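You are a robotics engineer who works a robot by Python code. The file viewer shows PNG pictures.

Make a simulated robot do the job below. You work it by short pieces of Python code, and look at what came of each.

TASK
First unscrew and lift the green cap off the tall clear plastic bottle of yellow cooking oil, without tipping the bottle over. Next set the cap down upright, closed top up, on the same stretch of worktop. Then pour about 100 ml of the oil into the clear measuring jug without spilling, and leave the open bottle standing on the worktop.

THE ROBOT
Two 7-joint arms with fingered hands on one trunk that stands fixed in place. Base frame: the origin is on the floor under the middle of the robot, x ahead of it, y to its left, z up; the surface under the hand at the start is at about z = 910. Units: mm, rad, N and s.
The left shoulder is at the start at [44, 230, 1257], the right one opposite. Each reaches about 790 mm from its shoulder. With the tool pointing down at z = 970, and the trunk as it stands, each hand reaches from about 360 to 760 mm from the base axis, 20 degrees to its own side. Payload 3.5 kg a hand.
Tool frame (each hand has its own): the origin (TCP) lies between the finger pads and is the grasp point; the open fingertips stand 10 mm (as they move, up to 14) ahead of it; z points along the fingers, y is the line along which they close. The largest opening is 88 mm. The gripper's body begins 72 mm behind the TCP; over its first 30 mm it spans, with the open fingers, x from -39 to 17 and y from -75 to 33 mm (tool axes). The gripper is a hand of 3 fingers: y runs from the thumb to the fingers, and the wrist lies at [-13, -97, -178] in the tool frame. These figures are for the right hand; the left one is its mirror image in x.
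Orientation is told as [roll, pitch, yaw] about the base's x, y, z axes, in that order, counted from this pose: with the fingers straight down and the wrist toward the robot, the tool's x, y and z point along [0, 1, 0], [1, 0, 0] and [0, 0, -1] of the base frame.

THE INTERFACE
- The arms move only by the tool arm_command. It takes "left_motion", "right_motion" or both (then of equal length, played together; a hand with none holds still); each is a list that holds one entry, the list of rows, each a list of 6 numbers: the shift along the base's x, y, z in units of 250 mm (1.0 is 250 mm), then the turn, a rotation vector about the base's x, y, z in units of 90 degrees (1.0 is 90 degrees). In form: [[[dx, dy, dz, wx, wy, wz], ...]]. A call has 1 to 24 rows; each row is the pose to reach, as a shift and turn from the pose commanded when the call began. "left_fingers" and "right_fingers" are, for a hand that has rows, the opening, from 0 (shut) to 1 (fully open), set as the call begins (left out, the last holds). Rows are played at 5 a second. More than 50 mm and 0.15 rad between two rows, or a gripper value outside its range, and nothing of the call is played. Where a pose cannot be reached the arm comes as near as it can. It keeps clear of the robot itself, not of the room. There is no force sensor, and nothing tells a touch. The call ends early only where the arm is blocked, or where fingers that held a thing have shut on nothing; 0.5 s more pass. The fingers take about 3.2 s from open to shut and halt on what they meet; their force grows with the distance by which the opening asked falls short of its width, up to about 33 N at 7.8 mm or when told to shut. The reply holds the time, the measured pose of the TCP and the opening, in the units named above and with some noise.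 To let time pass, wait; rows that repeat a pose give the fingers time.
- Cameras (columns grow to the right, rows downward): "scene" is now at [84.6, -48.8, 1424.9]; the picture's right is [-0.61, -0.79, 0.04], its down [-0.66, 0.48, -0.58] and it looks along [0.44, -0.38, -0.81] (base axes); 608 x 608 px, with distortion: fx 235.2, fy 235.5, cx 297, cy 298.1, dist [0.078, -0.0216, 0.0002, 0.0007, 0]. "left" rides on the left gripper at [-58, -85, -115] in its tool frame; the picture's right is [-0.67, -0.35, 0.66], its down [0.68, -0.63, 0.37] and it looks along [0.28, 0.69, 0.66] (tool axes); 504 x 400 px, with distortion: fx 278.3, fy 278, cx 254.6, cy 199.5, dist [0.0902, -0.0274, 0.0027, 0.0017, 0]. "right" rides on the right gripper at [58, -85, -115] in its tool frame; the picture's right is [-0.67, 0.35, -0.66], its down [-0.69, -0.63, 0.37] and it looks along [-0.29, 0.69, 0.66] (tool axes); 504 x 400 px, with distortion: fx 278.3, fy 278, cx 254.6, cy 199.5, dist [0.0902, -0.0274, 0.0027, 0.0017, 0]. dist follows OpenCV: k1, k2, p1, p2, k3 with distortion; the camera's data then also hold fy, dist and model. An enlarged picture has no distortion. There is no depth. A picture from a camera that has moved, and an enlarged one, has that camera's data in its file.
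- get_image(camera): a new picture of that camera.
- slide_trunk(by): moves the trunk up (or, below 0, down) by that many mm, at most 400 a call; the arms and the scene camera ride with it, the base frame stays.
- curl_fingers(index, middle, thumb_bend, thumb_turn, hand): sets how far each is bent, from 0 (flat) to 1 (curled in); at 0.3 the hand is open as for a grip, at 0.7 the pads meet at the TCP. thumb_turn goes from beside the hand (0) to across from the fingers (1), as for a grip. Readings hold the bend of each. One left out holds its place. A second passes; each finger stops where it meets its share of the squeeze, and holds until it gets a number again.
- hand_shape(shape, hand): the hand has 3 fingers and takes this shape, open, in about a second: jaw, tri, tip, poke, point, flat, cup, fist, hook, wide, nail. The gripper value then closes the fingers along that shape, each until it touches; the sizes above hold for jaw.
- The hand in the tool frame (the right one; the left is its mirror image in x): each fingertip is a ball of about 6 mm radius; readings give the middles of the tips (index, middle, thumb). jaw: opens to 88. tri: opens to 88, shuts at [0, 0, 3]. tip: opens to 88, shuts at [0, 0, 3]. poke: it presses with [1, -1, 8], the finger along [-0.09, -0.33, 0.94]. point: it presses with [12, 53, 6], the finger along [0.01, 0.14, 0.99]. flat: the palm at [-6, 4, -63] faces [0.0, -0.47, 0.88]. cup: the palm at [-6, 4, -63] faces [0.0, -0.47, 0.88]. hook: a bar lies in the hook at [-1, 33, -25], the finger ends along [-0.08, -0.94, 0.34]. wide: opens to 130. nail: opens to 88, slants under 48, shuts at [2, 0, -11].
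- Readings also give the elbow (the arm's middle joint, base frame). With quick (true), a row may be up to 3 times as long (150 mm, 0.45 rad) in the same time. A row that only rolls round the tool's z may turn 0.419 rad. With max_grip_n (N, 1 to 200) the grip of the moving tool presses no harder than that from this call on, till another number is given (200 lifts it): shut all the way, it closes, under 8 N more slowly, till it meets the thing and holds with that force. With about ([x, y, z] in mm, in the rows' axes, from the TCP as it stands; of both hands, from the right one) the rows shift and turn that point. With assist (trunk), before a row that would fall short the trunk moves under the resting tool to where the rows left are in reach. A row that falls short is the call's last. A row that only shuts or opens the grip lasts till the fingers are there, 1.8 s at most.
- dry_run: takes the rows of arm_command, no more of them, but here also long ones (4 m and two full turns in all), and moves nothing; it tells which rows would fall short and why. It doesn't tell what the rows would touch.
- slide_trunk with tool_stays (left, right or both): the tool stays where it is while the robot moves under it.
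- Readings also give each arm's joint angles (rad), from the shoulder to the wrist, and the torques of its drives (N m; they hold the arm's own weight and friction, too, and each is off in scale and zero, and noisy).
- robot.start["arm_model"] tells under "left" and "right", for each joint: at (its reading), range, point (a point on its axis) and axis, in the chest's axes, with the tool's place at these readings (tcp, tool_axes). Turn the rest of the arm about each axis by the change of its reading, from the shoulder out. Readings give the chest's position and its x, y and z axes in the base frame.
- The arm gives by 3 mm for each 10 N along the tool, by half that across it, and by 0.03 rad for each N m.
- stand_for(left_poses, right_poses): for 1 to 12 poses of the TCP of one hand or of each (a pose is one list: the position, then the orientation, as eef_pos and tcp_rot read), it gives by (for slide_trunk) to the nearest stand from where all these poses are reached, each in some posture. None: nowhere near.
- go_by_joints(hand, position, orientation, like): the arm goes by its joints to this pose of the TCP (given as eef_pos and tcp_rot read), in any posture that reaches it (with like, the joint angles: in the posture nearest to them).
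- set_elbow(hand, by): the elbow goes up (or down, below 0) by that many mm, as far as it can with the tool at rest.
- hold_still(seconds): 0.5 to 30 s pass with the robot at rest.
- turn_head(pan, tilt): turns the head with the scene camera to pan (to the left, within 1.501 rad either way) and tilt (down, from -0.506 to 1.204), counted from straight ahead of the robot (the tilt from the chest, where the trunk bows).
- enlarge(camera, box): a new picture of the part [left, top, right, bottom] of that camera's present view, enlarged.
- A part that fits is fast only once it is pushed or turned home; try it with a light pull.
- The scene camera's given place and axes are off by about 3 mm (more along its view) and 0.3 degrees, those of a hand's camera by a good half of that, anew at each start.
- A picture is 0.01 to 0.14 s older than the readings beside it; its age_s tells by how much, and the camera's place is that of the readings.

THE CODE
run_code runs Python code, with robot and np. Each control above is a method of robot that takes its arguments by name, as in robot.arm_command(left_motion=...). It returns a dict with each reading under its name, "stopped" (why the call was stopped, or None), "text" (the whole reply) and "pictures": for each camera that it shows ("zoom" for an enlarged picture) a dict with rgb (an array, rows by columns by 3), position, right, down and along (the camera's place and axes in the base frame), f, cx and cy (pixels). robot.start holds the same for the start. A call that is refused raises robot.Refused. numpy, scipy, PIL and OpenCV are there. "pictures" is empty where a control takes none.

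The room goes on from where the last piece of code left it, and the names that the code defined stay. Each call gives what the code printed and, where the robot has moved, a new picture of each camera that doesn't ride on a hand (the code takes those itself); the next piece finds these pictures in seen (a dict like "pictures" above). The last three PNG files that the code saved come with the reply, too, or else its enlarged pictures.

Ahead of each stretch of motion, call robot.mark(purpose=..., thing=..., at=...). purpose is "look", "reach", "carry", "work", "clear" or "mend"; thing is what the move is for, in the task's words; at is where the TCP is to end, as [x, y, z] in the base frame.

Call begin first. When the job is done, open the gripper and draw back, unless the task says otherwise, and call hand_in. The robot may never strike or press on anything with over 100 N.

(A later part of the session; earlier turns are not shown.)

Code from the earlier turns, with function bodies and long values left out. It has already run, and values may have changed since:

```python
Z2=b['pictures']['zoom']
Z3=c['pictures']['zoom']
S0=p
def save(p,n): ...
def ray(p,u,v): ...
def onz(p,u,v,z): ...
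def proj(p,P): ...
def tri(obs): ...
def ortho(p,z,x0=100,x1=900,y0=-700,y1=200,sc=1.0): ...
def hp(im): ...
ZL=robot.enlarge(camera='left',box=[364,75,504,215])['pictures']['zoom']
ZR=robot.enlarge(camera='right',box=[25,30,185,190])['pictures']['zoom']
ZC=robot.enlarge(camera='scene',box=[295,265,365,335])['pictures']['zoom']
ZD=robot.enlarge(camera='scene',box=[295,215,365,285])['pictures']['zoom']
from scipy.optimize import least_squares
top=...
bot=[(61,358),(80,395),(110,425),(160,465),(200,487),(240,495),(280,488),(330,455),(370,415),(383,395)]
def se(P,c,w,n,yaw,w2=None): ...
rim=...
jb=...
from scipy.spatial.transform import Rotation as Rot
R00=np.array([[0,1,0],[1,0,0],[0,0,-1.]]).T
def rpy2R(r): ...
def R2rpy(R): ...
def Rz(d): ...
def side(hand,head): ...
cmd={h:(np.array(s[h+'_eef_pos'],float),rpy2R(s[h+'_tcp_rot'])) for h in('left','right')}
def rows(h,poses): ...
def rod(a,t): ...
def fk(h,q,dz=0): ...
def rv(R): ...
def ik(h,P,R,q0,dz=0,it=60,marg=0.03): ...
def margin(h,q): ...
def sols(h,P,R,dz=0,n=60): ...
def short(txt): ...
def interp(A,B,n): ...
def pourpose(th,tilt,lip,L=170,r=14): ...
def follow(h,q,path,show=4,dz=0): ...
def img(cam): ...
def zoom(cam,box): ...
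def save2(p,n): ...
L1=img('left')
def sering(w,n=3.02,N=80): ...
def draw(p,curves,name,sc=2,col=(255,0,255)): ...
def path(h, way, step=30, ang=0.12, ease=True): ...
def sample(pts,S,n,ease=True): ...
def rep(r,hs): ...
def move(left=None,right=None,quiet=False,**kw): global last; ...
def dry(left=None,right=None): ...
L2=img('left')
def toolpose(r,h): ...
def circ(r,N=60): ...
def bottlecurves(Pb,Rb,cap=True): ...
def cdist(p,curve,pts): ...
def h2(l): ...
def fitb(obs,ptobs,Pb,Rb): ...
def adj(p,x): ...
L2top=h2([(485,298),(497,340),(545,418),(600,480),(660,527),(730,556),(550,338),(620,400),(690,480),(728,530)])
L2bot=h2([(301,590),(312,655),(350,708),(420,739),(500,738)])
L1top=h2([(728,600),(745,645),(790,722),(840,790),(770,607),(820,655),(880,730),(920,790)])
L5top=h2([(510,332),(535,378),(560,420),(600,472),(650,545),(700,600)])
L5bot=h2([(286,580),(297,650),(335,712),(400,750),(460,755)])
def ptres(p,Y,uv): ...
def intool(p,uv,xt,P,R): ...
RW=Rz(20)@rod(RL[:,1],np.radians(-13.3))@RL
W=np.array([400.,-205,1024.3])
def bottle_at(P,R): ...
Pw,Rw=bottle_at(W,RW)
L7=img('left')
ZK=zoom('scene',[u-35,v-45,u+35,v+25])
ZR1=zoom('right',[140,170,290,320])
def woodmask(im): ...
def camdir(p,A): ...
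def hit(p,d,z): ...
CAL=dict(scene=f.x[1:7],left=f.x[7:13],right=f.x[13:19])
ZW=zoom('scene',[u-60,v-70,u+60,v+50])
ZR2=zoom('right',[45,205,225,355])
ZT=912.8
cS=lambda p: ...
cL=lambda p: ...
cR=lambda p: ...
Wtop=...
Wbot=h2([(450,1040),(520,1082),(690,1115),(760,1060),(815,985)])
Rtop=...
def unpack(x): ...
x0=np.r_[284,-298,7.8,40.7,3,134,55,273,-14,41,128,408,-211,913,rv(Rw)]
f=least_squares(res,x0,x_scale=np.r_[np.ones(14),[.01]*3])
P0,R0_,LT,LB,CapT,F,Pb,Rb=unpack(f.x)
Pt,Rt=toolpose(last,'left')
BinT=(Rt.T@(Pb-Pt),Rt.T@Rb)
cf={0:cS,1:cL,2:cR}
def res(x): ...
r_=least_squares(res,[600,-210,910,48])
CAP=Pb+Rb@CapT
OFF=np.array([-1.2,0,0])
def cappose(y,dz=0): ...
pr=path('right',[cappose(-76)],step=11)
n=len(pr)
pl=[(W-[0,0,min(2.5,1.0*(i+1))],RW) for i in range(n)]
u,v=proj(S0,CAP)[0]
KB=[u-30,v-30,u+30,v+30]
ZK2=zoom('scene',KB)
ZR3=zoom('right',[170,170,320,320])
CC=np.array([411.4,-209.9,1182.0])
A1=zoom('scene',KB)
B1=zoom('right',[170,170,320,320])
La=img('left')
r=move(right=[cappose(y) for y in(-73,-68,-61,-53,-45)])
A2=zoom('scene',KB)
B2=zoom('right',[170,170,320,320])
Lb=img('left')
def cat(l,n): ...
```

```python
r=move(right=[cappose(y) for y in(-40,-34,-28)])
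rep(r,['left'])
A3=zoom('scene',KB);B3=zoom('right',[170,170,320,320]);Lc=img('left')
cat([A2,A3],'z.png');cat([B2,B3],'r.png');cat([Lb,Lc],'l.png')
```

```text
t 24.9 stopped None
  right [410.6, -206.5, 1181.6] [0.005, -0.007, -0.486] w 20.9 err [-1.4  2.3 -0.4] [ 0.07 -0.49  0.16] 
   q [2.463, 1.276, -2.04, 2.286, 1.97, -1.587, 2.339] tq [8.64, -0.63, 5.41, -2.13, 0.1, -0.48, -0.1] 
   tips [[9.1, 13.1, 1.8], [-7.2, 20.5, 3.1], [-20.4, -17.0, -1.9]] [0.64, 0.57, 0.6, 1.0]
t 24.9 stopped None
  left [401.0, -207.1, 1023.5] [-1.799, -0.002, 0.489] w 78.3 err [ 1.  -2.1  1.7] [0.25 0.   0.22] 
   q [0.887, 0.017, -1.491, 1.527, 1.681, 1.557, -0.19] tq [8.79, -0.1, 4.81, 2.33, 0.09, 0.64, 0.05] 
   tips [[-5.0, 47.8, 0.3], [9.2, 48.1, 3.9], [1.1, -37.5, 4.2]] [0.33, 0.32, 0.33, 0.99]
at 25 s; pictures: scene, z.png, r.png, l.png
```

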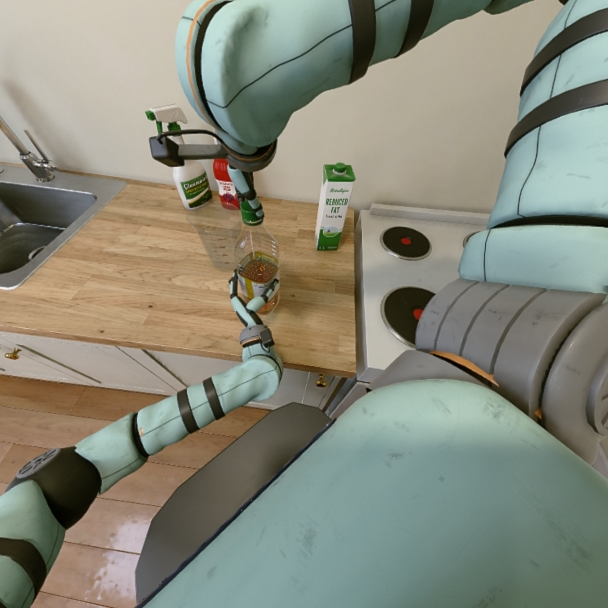

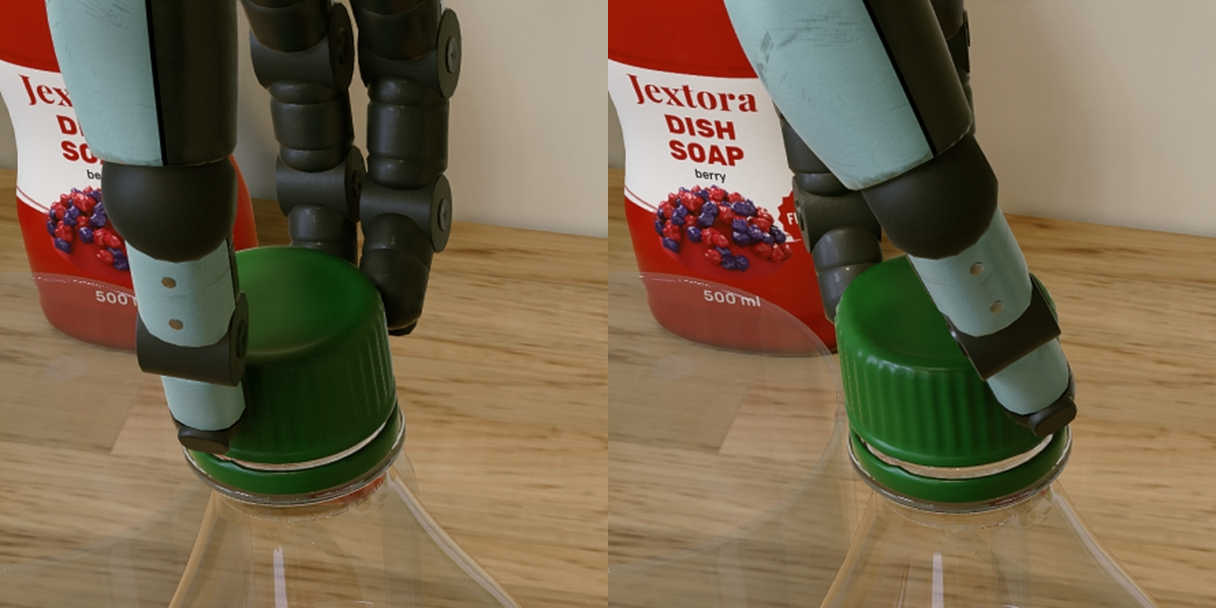

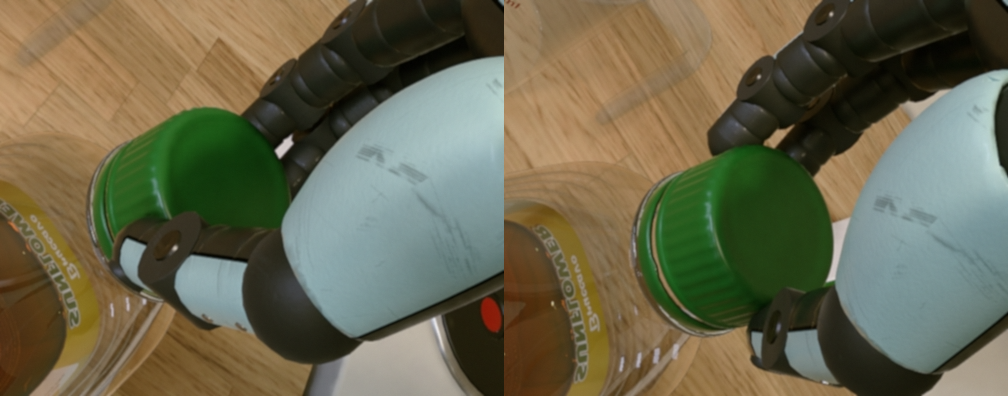

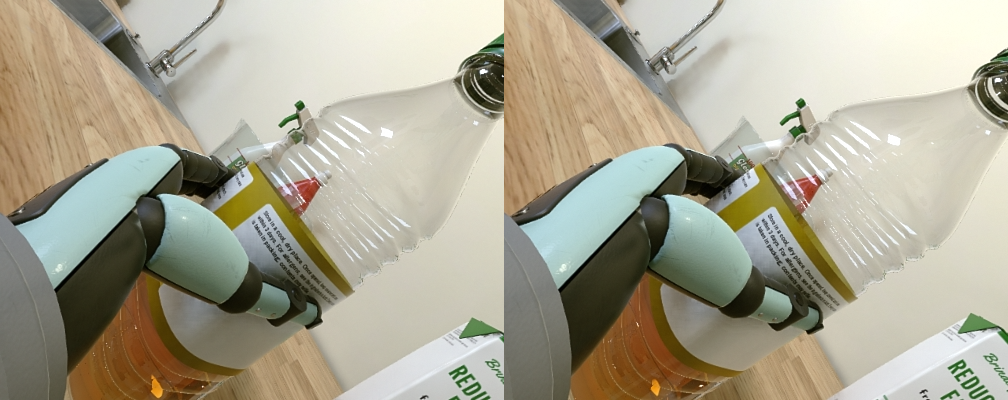

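```python
r=move(right=[cappose(y,0.4) for y in(-24,-17,-9,-1,7)],right_fingers=0.0,max_grip_n=9)
rep(r,['left'])
A4=zoom('scene',KB);B4=zoom('right',[170,170,320,320]);Ld=img('left')
cat([A3,A4],'z.png');cat([B3,B4],'r.png');cat([La,Ld],'l.png')
```

```text
t 26.4 stopped None
  right [408.8, -208.2, 1184.0] [-0.005, 0.0, 0.12] w 28.3 err [-2.5  0.5  1.6] [-0.28 -0.03 -0.12] 
   q [2.279, 1.527, -1.864, 2.32, 1.829, -1.272, 1.527] tq [7.67, -3.03, 5.07, -1.63, 0.05, 0.36, 0.19] 
   tips [[4.6, 20.0, 2.6], [-9.1, 19.1, 3.4], [1.0, -22.3, 2.3]] [0.57, 0.58, 0.56, 1.0]
t 26.4 stopped None
  left [400.1, -204.7, 1021.7] [-1.799, -0.004, 0.489] w 85.1 err [ 0.1  0.3 -0.1] [ 0.31 -0.1   0.22] 
   q [0.887, 0.023, -1.492, 1.529, 1.681, 1.553, -0.185] tq [9.13, -3.52, 4.44, 3.16, -0.44, -0.2, -0.03] 
   tips [[-5.0, 49.2, 1.6], [9.2, 48.1, 3.9], [-0.3, -37.2, 4.8]] [0.33, 0.31, 0.33, 0.98]
at 26 s; pictures: scene, z.png, r.png, l.png
```

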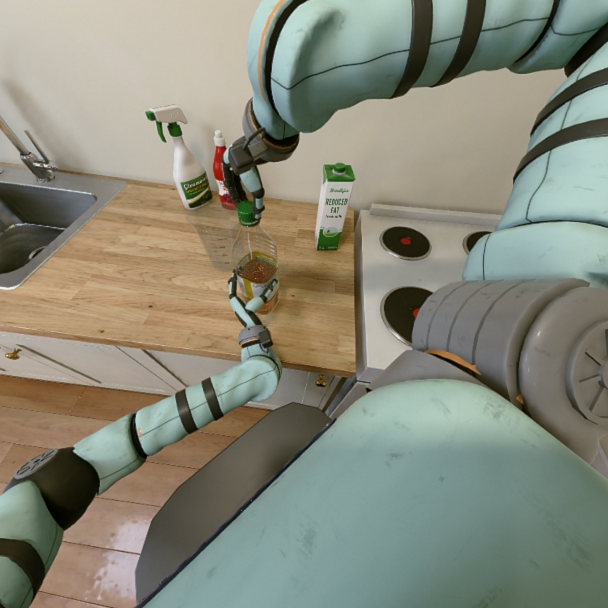

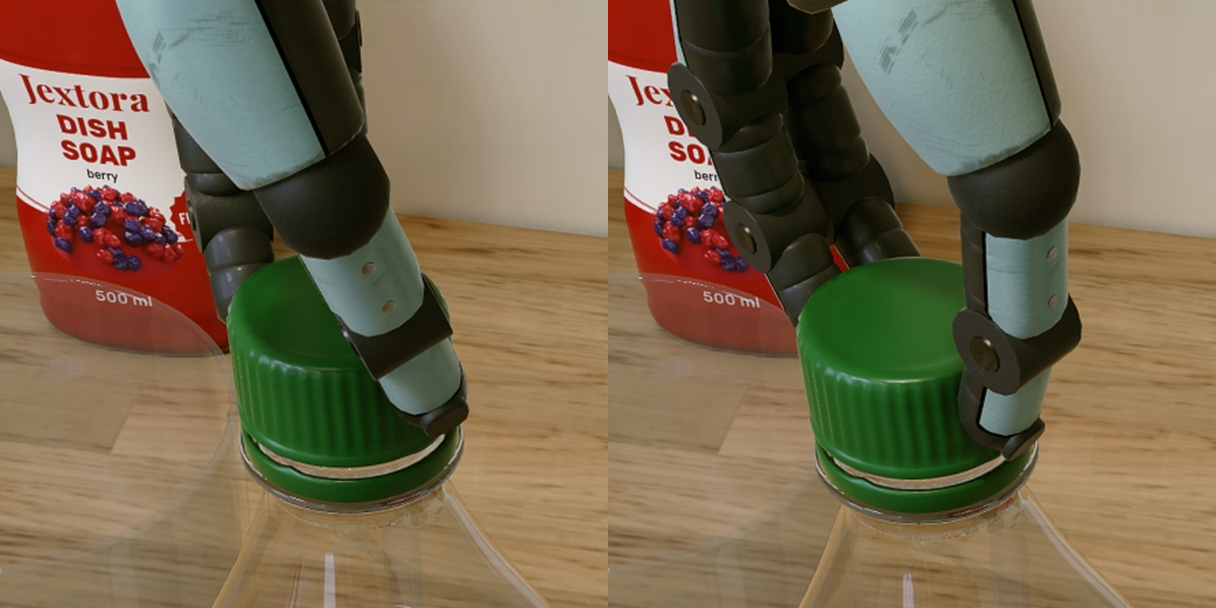

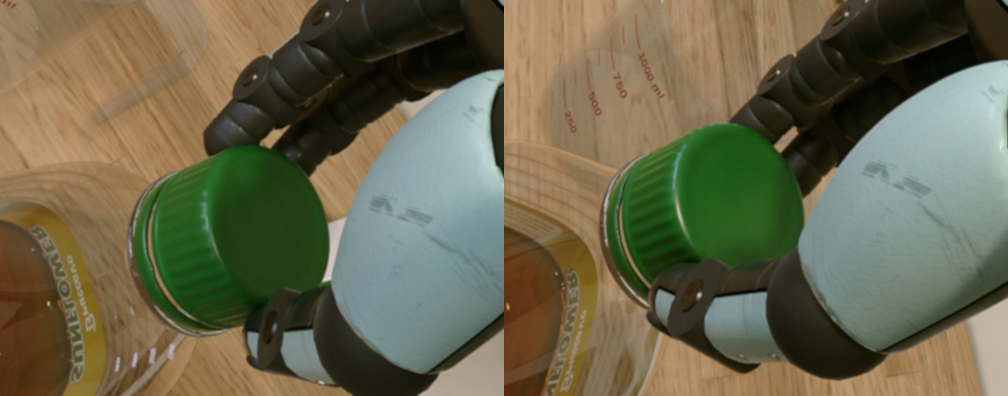

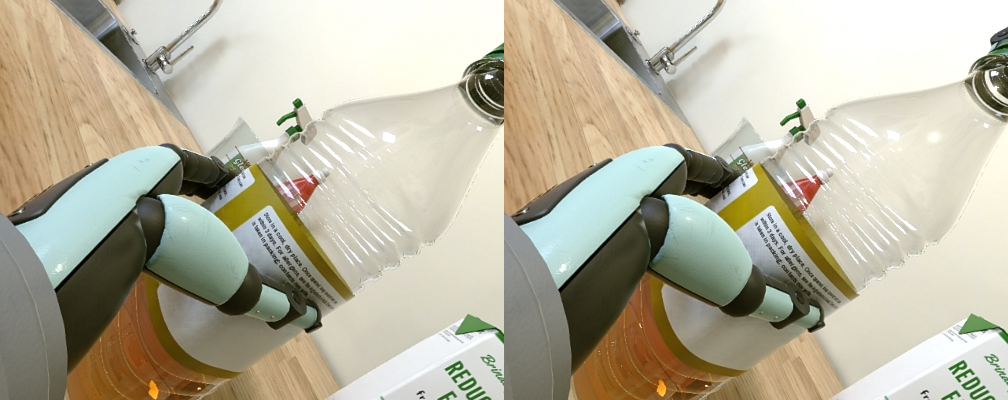

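```python
print([l for l in last['text'].split('\n') if 'allow' in l or 'chest' in l])
CC=np.array([412.8,-210.6,1181.3])
pr=[cappose(y,0.6+y/120) for y in list(np.linspace(12,92,11))+[96]]
t=robot.dry_run(right_motion=rows('right',pr))['text'];print(t)
l,_=short(t)
if l: pr=pr[:l[0]-1]
r=move(right=pr)
rep(r,['left'])
A5=zoom('scene',KB);B5=zoom('right',[170,170,320,320]);Le=img('left')
cat([A4,A5],'z.png');cat([B4,B5],'r.png');cat([La,Le],'l.png')
```

```text
["right joints allow a turn about the tool's z of: [1.745, -1.571]", 'chest position: [-8.8, -2.3, 1225.3]', 'chest axes: [[0.9978, 0.0001, -0.0666], [0.0, 1.0, 0.0015], [0.0666, -0.0015, 0.9978]]']
every row is in reach
right fingertips at the last pose, as now bent (base frame): [[403.0, -190.0, 1182.0], [417.0, -189.0, 1182.0], [411.0, -231.0, 1183.0]]
t 29.2 stopped None
  right [410.4, -210.4, 1185.0] [-0.001, 0.0, 1.675] w 28.6 err [-1.2  0.3  2.3] [ 0.01 -0.06 -0.03] 
   q [1.712, 1.449, -1.361, 1.827, 2.859, -1.485, -0.564] tq [9.29, 1.79, 6.06, -0.83, 0.31, 0.03, 0.17] 
   tips [[6.0, 21.7, 4.1], [-9.1, 19.1, 3.4], [0.0, -21.8, 1.8]] [0.56, 0.58, 0.55, 1.0]
t 29.2 stopped None
  left [399.4, -205.7, 1021.2] [-1.799, -0.004, 0.489] w 85.3 err [-0.6 -0.7 -0.6] [ 0.31 -0.1   0.22] 
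   q [0.885, 0.021, -1.494, 1.525, 1.677, 1.553, -0.183] tq [9.45, -2.31, 4.73, 3.21, -0.45, 0.05, 0.09] 
   tips [[-5.0, 49.2, 1.6], [9.2, 48.1, 3.9], [-0.3, -37.2, 4.8]] [0.33, 0.31, 0.33, 0.98]
at 29 s; pictures: scene, z.png, r.png, l.png
```

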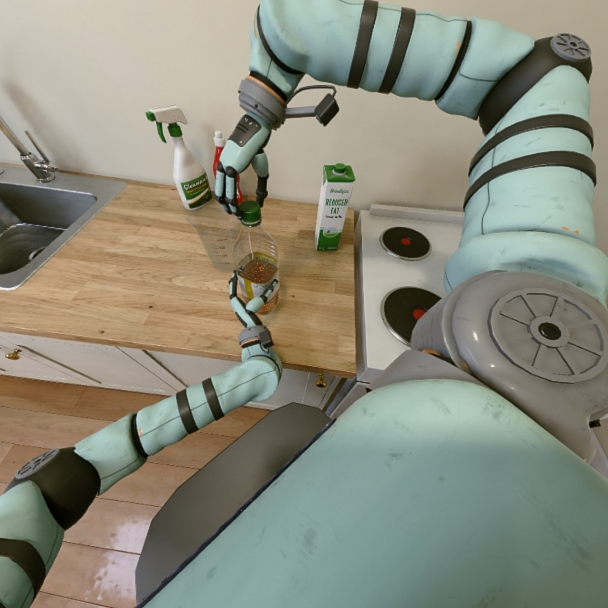

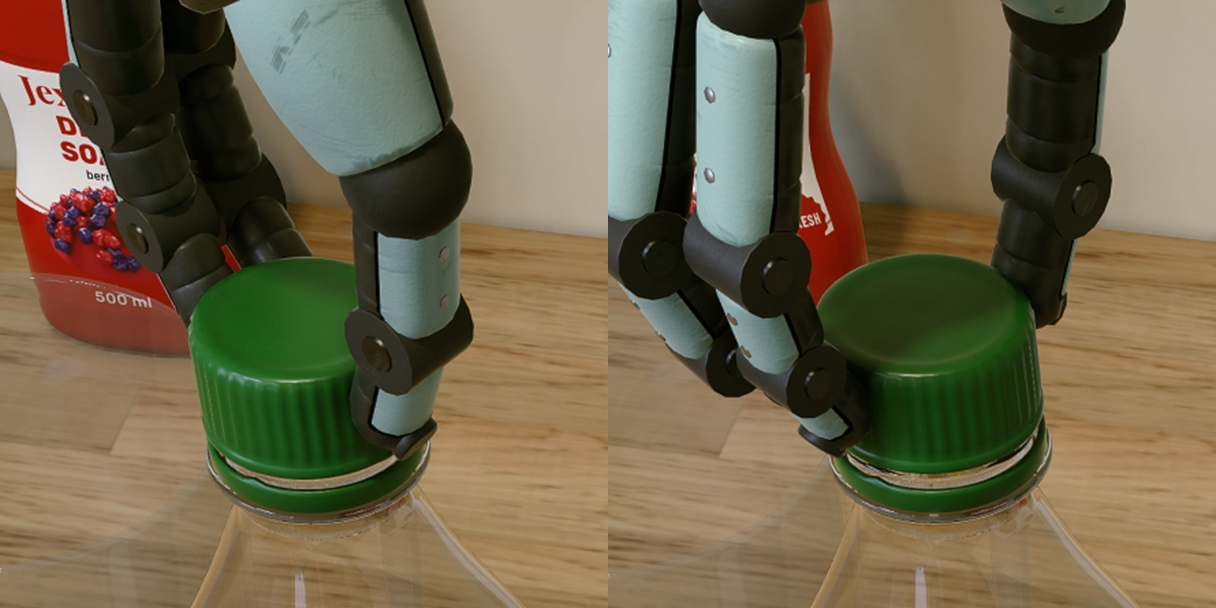

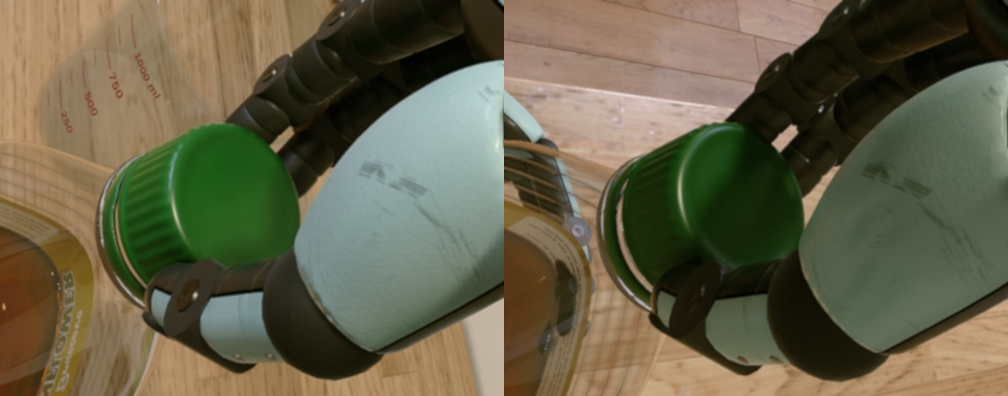

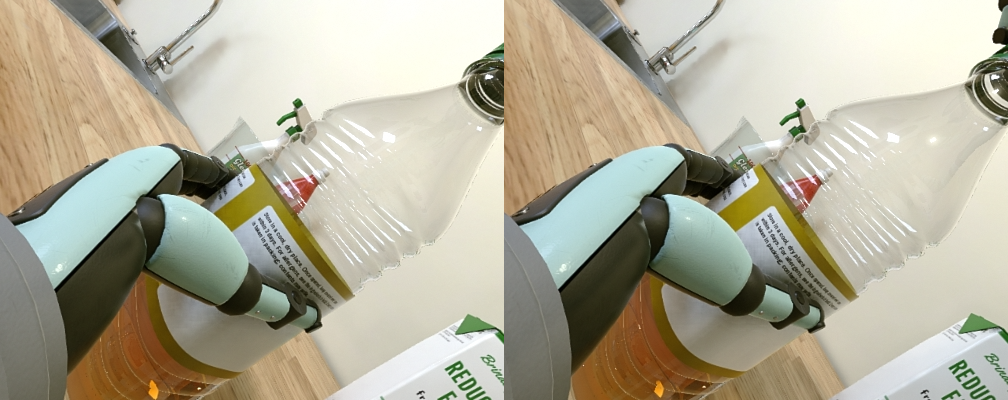

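```python
def rewind(y0,y1,dz):
    P=cmd['right'][0]
    ys=y0+(y1+5-y0)*np.cumsum([.5,1,1,1,1,1,1,1,1,.7])/9.2
    return [cmd['right']]+[(P,Rz(y)@R00) for y in ys]+[cappose(y1,dz)]
CC=np.array([412.3,-210.9,1180.6])
pr=rewind(96,-72,1.4);dry(right=pr)
r=move(right=pr,right_fingers=0.56)
A6=zoom('scene',KB)
r=move(right=[cmd['right']],right_fingers=0.0,max_grip_n=9)
A7=zoom('scene',KB);B7=zoom('right',[170,170,320,320])
cat([A6,A7],'z.png');cat([B1,B7],'r.png')
```

```text
every row is in reach
right fingertips at the last pose, as now bent (base frame): [[424.0, -227.0, 1180.0], [409.0, -230.0, 1181.0], [405.0, -188.0, 1182.0]]
t 33.2 stopped None
  right [413.0, -209.1, 1184.2] [-0.002, 0.005, -1.257] w 49.3 err [-0.4  1.4  2.2] [ 0.24  0.2  -0.02] 
   q [2.527, 0.974, -2.18, 2.033, 2.466, -1.857, 3.007] tq [8.83, 1.11, 4.46, -2.74, -0.26, -0.28, 0.04] 
   tips [[4.3, 30.0, 4.5], [-9.1, 30.8, 3.2], [-0.6, -32.3, 2.1]] [0.47, 0.47, 0.48, 1.0]
t 34.9 stopped None
  right [413.2, -209.0, 1183.8] [-0.002, 0.005, -1.256] w 30.7 err [-0.2  1.5  1.8] [0.24 0.2  0.04] 
   q [2.525, 0.974, -2.178, 2.033, 2.464, -1.857, 3.007] tq [9.77, 1.54, 4.39, -3.14, -0.19, -0.33, 0.12] 
   tips [[5.0, 20.1, 2.9], [-10.3, 20.8, 3.2], [1.1, -22.9, 2.1]] [0.57, 0.56, 0.55, 1.0]
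at 35 s; pictures: scene, z.png, r.png
```

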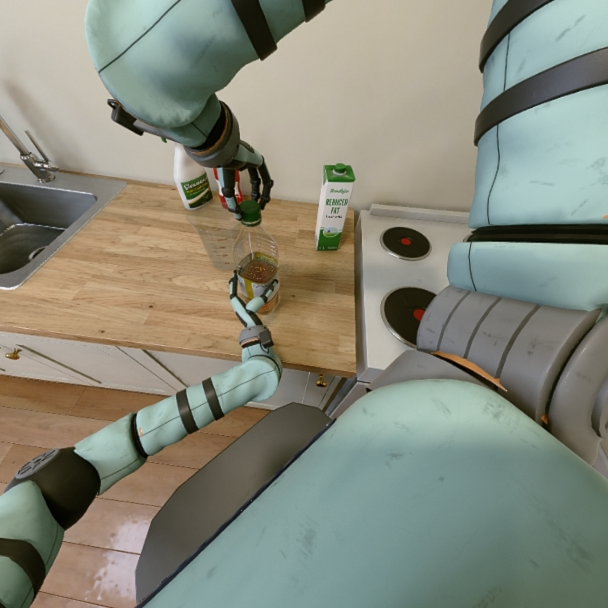

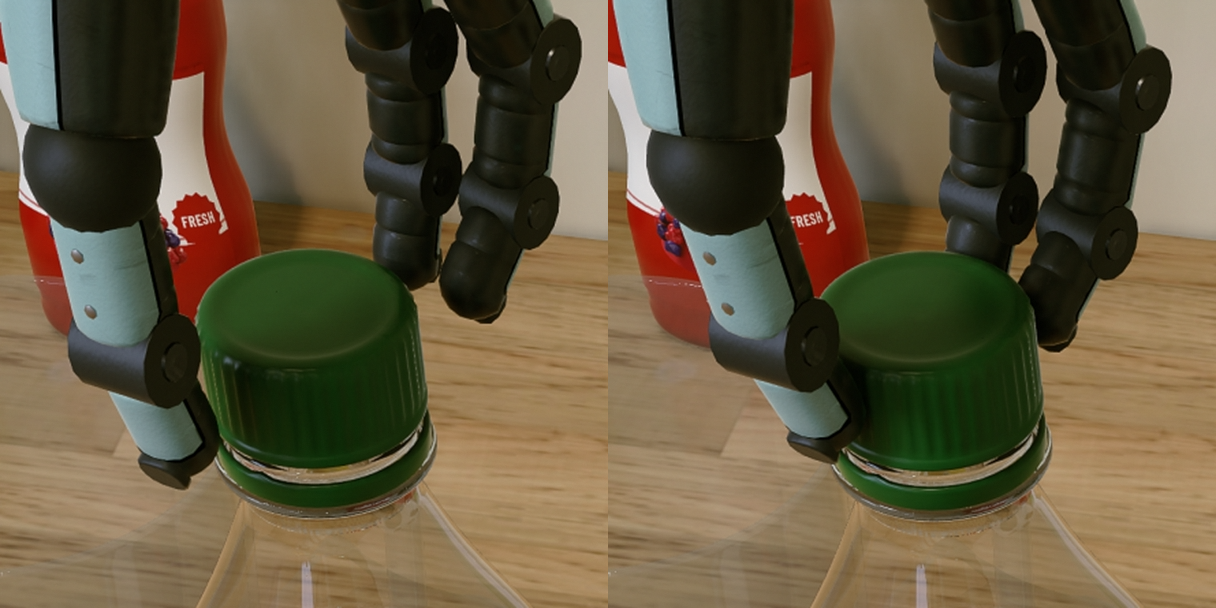

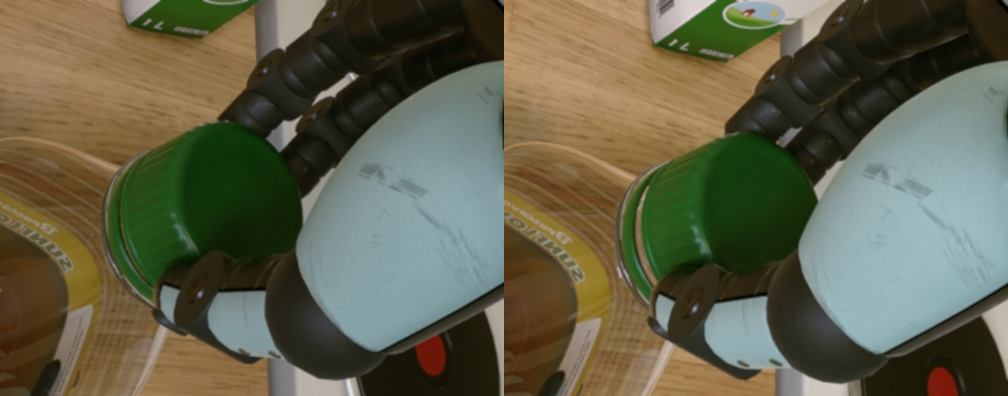

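```python
CC=np.array([412.8,-210.9,1180.6])
def stroke(y0,y1,dz0,pull):
    w=np.r_[.5,np.ones(20),.4];u=np.cumsum(w)/w.sum()
    return [cappose(y0+(y1-y0)*t,dz0+1.4*t+pull*max(0,(t-0.75)/0.25)) for t in u]
pr=stroke(-72,94,1.4,2.0)
t=robot.dry_run(right_motion=rows('right',pr))['text'];print(t)
l,_=short(t)
if l: pr=pr[:l[0]-1]
r=move(right=pr)
rep(r,['left'])
A8=zoom('scene',KB);B8=zoom('right',[170,170,320,320]);Lf=img('left')
cat([A5,A8],'z.png');cat([B5,B8],'r.png');cat([La,Lf],'l.png')
```

```text
every row is in reach
right fingertips at the last pose, as now bent (base frame): [[404.0, -190.0, 1184.0], [418.0, -188.0, 1184.0], [411.0, -232.0, 1185.0]]
t 39.7 stopped None
  right [409.3, -210.6, 1187.4] [0.002, -0.003, 1.643] w 28.9 err [-2.3  0.4  2. ] [0.16 0.13 0.14] 
   q [1.775, 1.468, -1.438, 1.843, 2.864, -1.445, -0.569] tq [9.51, 1.72, 6.53, -1.67, 0.09, 0.19, 0.11] 
   tips [[5.4, 19.4, 3.0], [-10.3, 20.8, 3.2], [-0.6, -22.5, 2.4]] [0.58, 0.57, 0.56, 1.0]
t 39.7 stopped None
  left [399.9, -205.1, 1022.9] [-1.802, -0.003, 0.487] w 85.2 err [-0.1 -0.1  1.1] [ 0.13 -0.13  0.1 ] 
   q [0.885, 0.021, -1.494, 1.527, 1.679, 1.552, -0.182] tq [9.08, -3.25, 4.33, 3.51, -0.58, 0.05, 0.11] 
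   tips [[-4.3, 49.0, 1.2], [10.6, 48.2, 4.2], [-0.3, -37.2, 4.8]] [0.33, 0.31, 0.33, 0.98]
at 40 s; pictures: scene, z.png, r.png, l.png
```

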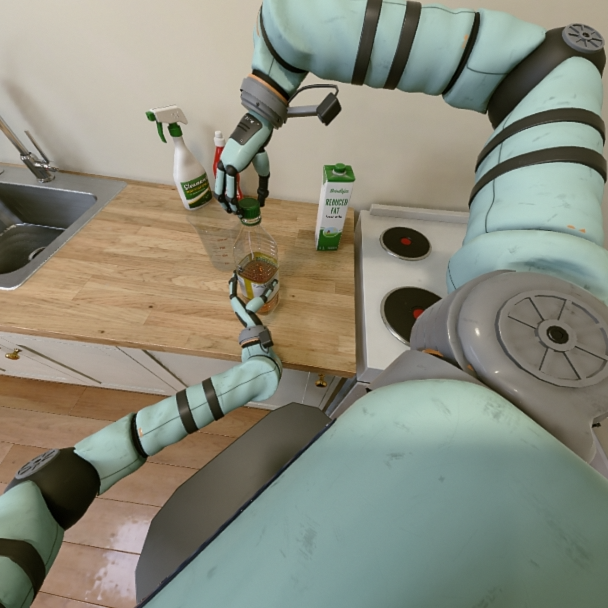

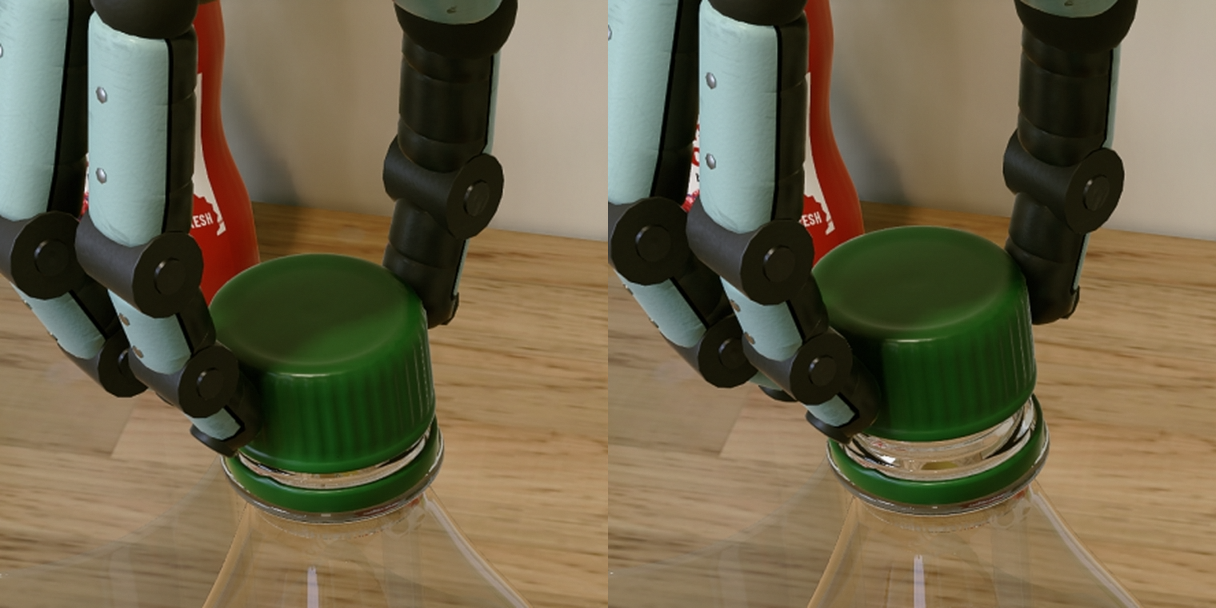

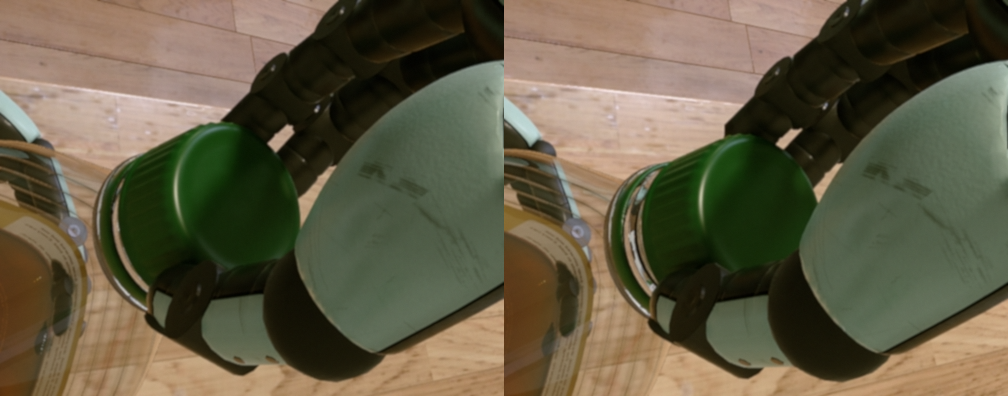

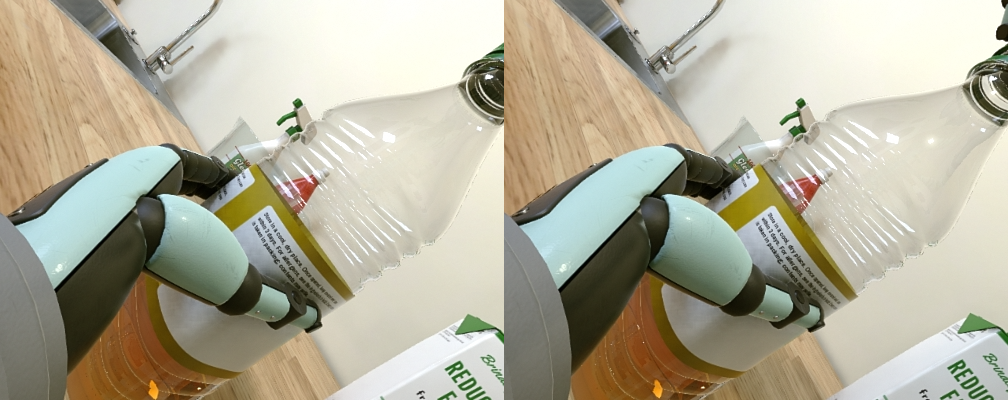

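```python
P,R=cmd['right']
robot.mark(purpose='carry',thing='green cap',at=[350.,-375.,925.])
r=move(right=[(P+[0.5,0,d],R) for d in(2,6,12,20,30)])
A9=zoom('scene',[KB[0]-5,KB[1]-15,KB[2]+5,KB[3]-5]);B9=zoom('right',[150,170,320,320]);Lg=img('left')
save2(A9,'z.png');save2(B9,'r.png');cat([La,Lg],'l.png')
```

```text
t 41.2 stopped None
  right [410.1, -209.4, 1217.3] [0.002, -0.003, 1.642] w 28.7 err [-2.   1.6  1.9] [0.16 0.13 0.08] 
   q [1.593, 1.419, -1.098, 1.784, 2.864, -1.641, -0.365] tq [10.45, 3.96, 6.27, -1.57, 0.36, 0.3, 0.14] 
   tips [[4.5, 20.0, 3.7], [-10.3, 20.8, 3.2], [-0.6, -22.5, 2.4]] [0.58, 0.57, 0.56, 1.0]
at 41 s; pictures: scene, z.png, r.png, l.png
```

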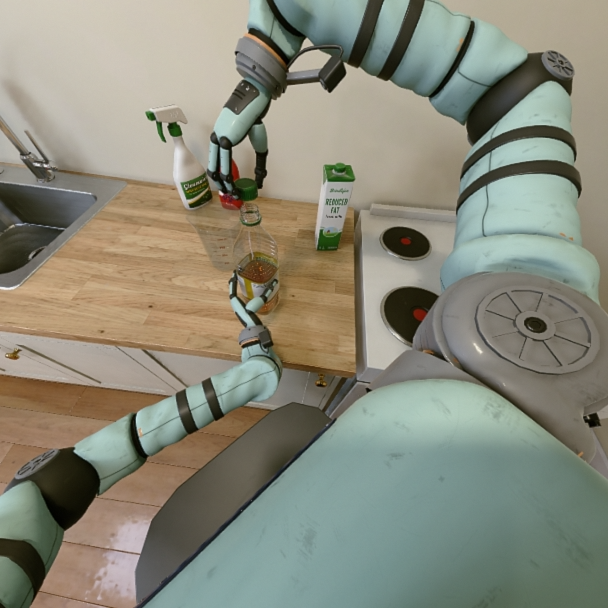

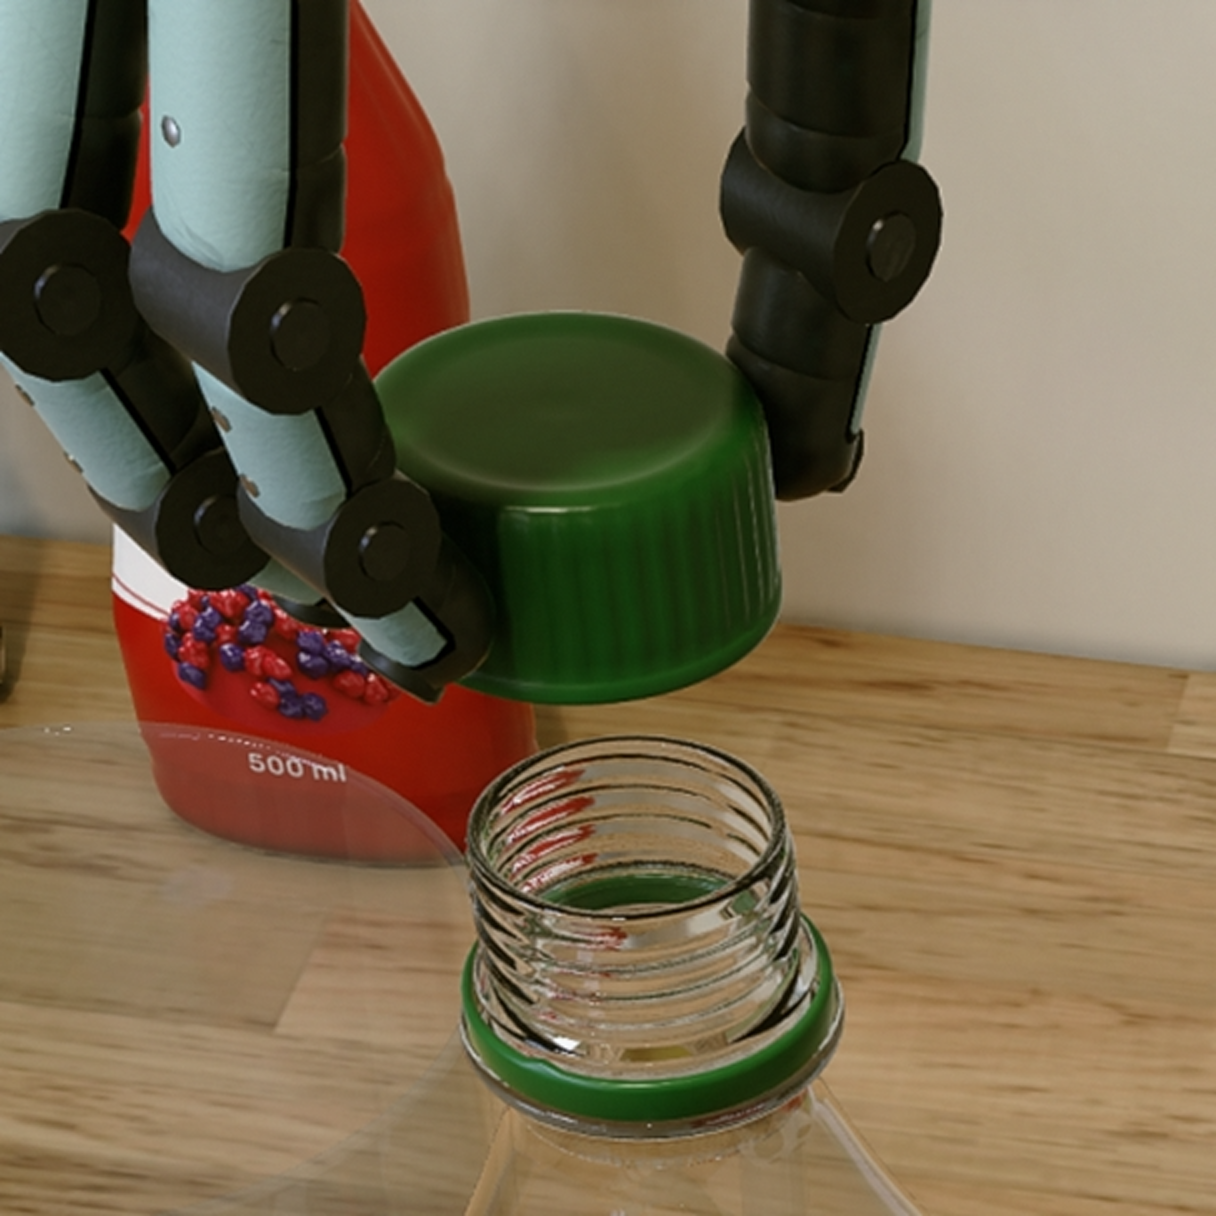

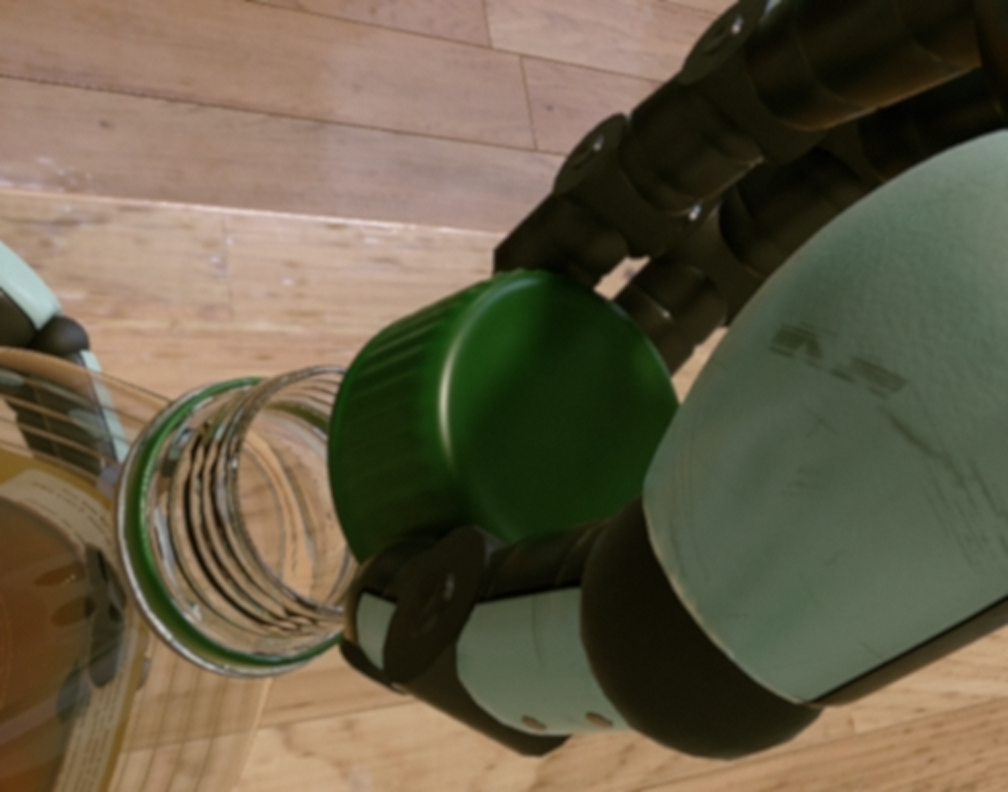

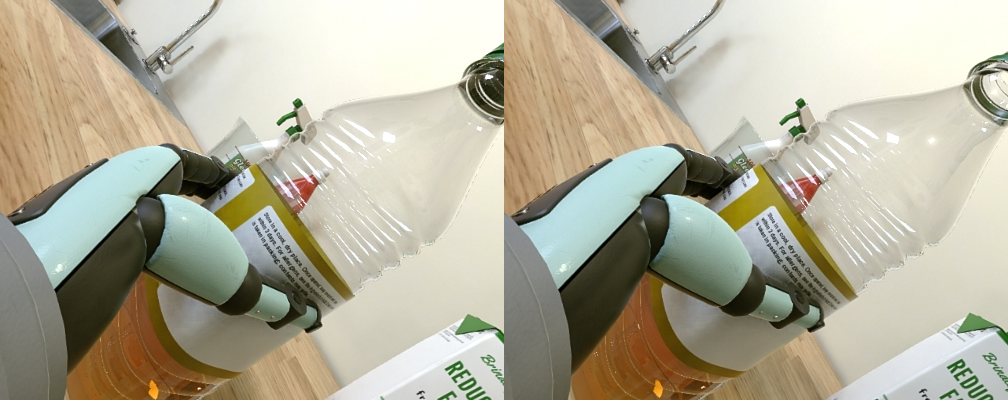

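```python
Pr,Rr=toolpose(last,'right')
ct,e=tri([(cS(A9),*h2((562,402))),(cR(B9),*h2((570,415)))]);print('cap top in tool',Rr.T@(ct-Pr),e)
def res(x):
    c=circ(18,120)@Rot.from_rotvec([x[3],x[4],0]).as_matrix().T+x[:3]
    topc=x[:3]+Rot.from_rotvec([x[3],x[4],0]).apply([0,0,x[5]])
    return list(cdist(cS(A9),c,h2([(470,686),(520,699),(580,703),(650,696),(720,671),(765,635)])))+list(cdist(cR(B9),c,h2([(352,555),(333,500),(329,440),(340,385),(370,338)])))+ptres(cS(A9),topc,h2((562,402)))+ptres(cR(B9),topc,h2((570,415)))
f=least_squares(res,np.r_[ct-[0,0,17],0,0,17]);print(f.x,'bottom in tool',Rr.T@(f.x[:3]-Pr),np.degrees(f.x[3:5]),np.std(f.fun))
def res(x):
    c=circ(x[3],120)+x[:3]
    return list(cdist(cS(A9),c,h2([(469,845),(500,780),(570,744),(640,736),(720,752),(775,792),(785,835),(740,888),(620,917),(520,898)])))+list(cdist(cR(B9),c,h2([(330,366),(280,378),(238,420),(224,480),(240,550),(285,600),(330,612)])))
f=least_squares(res,[411,-210,1186,15]);print('neck',f.x,np.std(f.fun));NECK=f.x
from scipy.interpolate import CubicSpline
def spline(h,way,n,ease=True):
    pts=[cmd[h]]+[(np.array(P,float),R) for P,R in way]
    d=[np.linalg.norm(b[0]-a[0])+1e-3 for a,b in zip(pts,pts[1:])];S=np.r_[0,np.cumsum(d)]
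    from scipy.interpolate import PchipInterpolator as PC
    cp=PC(S,np.array([p[0] for p in pts]));cr=PC(S,np.array([rv(p[1]@pts[0][1].T) for p in pts]))
    dense=[(cp(x),Rot.from_rotvec(cr(x)).as_matrix()@pts[0][1]) for x in np.linspace(0,S[-1],200)]
    dd=[np.hypot(np.linalg.norm(b[0]-a[0])/35,np.linalg.norm(rv(b[1]@a[1].T))/0.12) for a,b in zip(dense,dense[1:])]
    out=sample(dense,np.r_[0,np.cumsum(dd)],n,ease)
    st=[(np.linalg.norm(b[0]-a[0]),np.linalg.norm(rv(b[1]@a[1].T))) for a,b in zip([cmd[h]]+out,out)];print('max step',np.max(st,0))
    return out
CP=np.array([368.,-378])
pr=spline('right',[([393,-290,1212],Rz(72)@R00),([372,-362,1130],Rz(45)@R00),([368,-378,1020],Rz(35)@R00),([368,-378,935],Rz(35)@R00)],17)
dry(right=pr+[(np.r_[CP,920],Rz(35)@R00)])
q=follow('right',np.array(last['right_joint angles']),pr,show=3)
```

```text
cap top in tool [-0.319 -0.331 -9.359] [0.8, 0.8]
[ 412.742 -208.916 1209.179    0.052   -0.133   17.477] bottom in tool [-2.686  0.27   8.116] [ 2.982 -7.644] 0.5366467503404273
neck [ 407.844 -209.442 1186.238   14.424] 0.24147500864440005
max step [33.353  0.096]
every row is in reach
right fingertips at the last pose, as now bent (base frame): [[379.0, -362.0, 918.0], [389.0, -373.0, 919.0], [347.0, -390.0, 919.0]]
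   2 [ 1.432  1.592 -0.97   1.852  2.798 -1.582 -0.291] elb [ 163. -505. 1317.] wr [ 398. -358. 1392.] 0.06 0.0
   5 [ 1.326  1.817 -0.964  1.944  2.723 -1.409 -0.259] elb [  99. -520. 1329.] wr [ 357. -405. 1381.] 0.14 0.0
   8 [ 1.198  2.001 -1.058  2.065  2.576 -1.098 -0.299] elb [  48. -519. 1342.] wr [ 322. -434. 1332.] 0.29 0.0
   11 [ 1.069  2.042 -1.211  2.162  2.301 -0.729 -0.279] elb [  38. -519. 1343.] wr [ 301. -443. 1255.] 0.35 0.0
   14 [ 0.916  1.906 -1.345  2.141  1.944 -0.418 -0.226] elb [  69. -528. 1313.] wr [ 296. -444. 1158.] 0.37 0.0
at 41 s; pictures: scene
```

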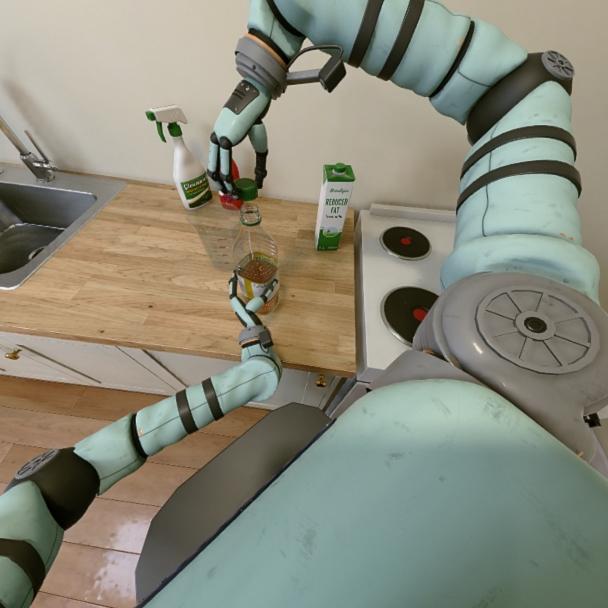

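```python
robot.mark(purpose='carry',thing='green cap',at=[368.,-378.,922.])
r=move(right=pr)
B10=zoom('right',[170,170,320,320])
u,v=proj(S0,np.r_[CP,925])[0];PB=[u-25,v-28,u+25,v+22];A10=zoom('scene',PB)
cat([B7,B10],'r.png');save(A10,'z.png');R10=img('right');save2(R10,'r2.png')
for zt in np.arange(906,919,1.5):
    A=hp(ortho(cS(Z3),zt,400,470,-340,-270,0.5));B=hp(ortho(cR(R10),zt,400,470,-340,-270,0.5));print(zt,np.corrcoef(A.ravel(),B.ravel())[0,1].round(3))
```

```text
t 44.9 stopped None
  right [366.0, -376.8, 935.1] [0.001, 0.002, 0.612] w 29.2 err [-2.   1.2  0.1] [-0.02  0.13  0.06] 
   q [0.911, 1.829, -1.447, 2.117, 1.733, -0.314, -0.133] tq [5.36, 8.39, 5.47, 0.4, 0.02, 0.25, 0.11] 
   tips [[4.5, 20.0, 3.7], [-8.8, 21.0, 3.0], [-0.1, -22.7, 2.3]] [0.58, 0.57, 0.55, 1.0]
906.0 -0.118
907.5 -0.087
909.0 -0.027
910.5 0.044
912.0 0.102
913.5 0.146
915.0 0.171
916.5 0.155
918.0 0.128
at 45 s; pictures: scene, r.png, z.png, r2.png
```

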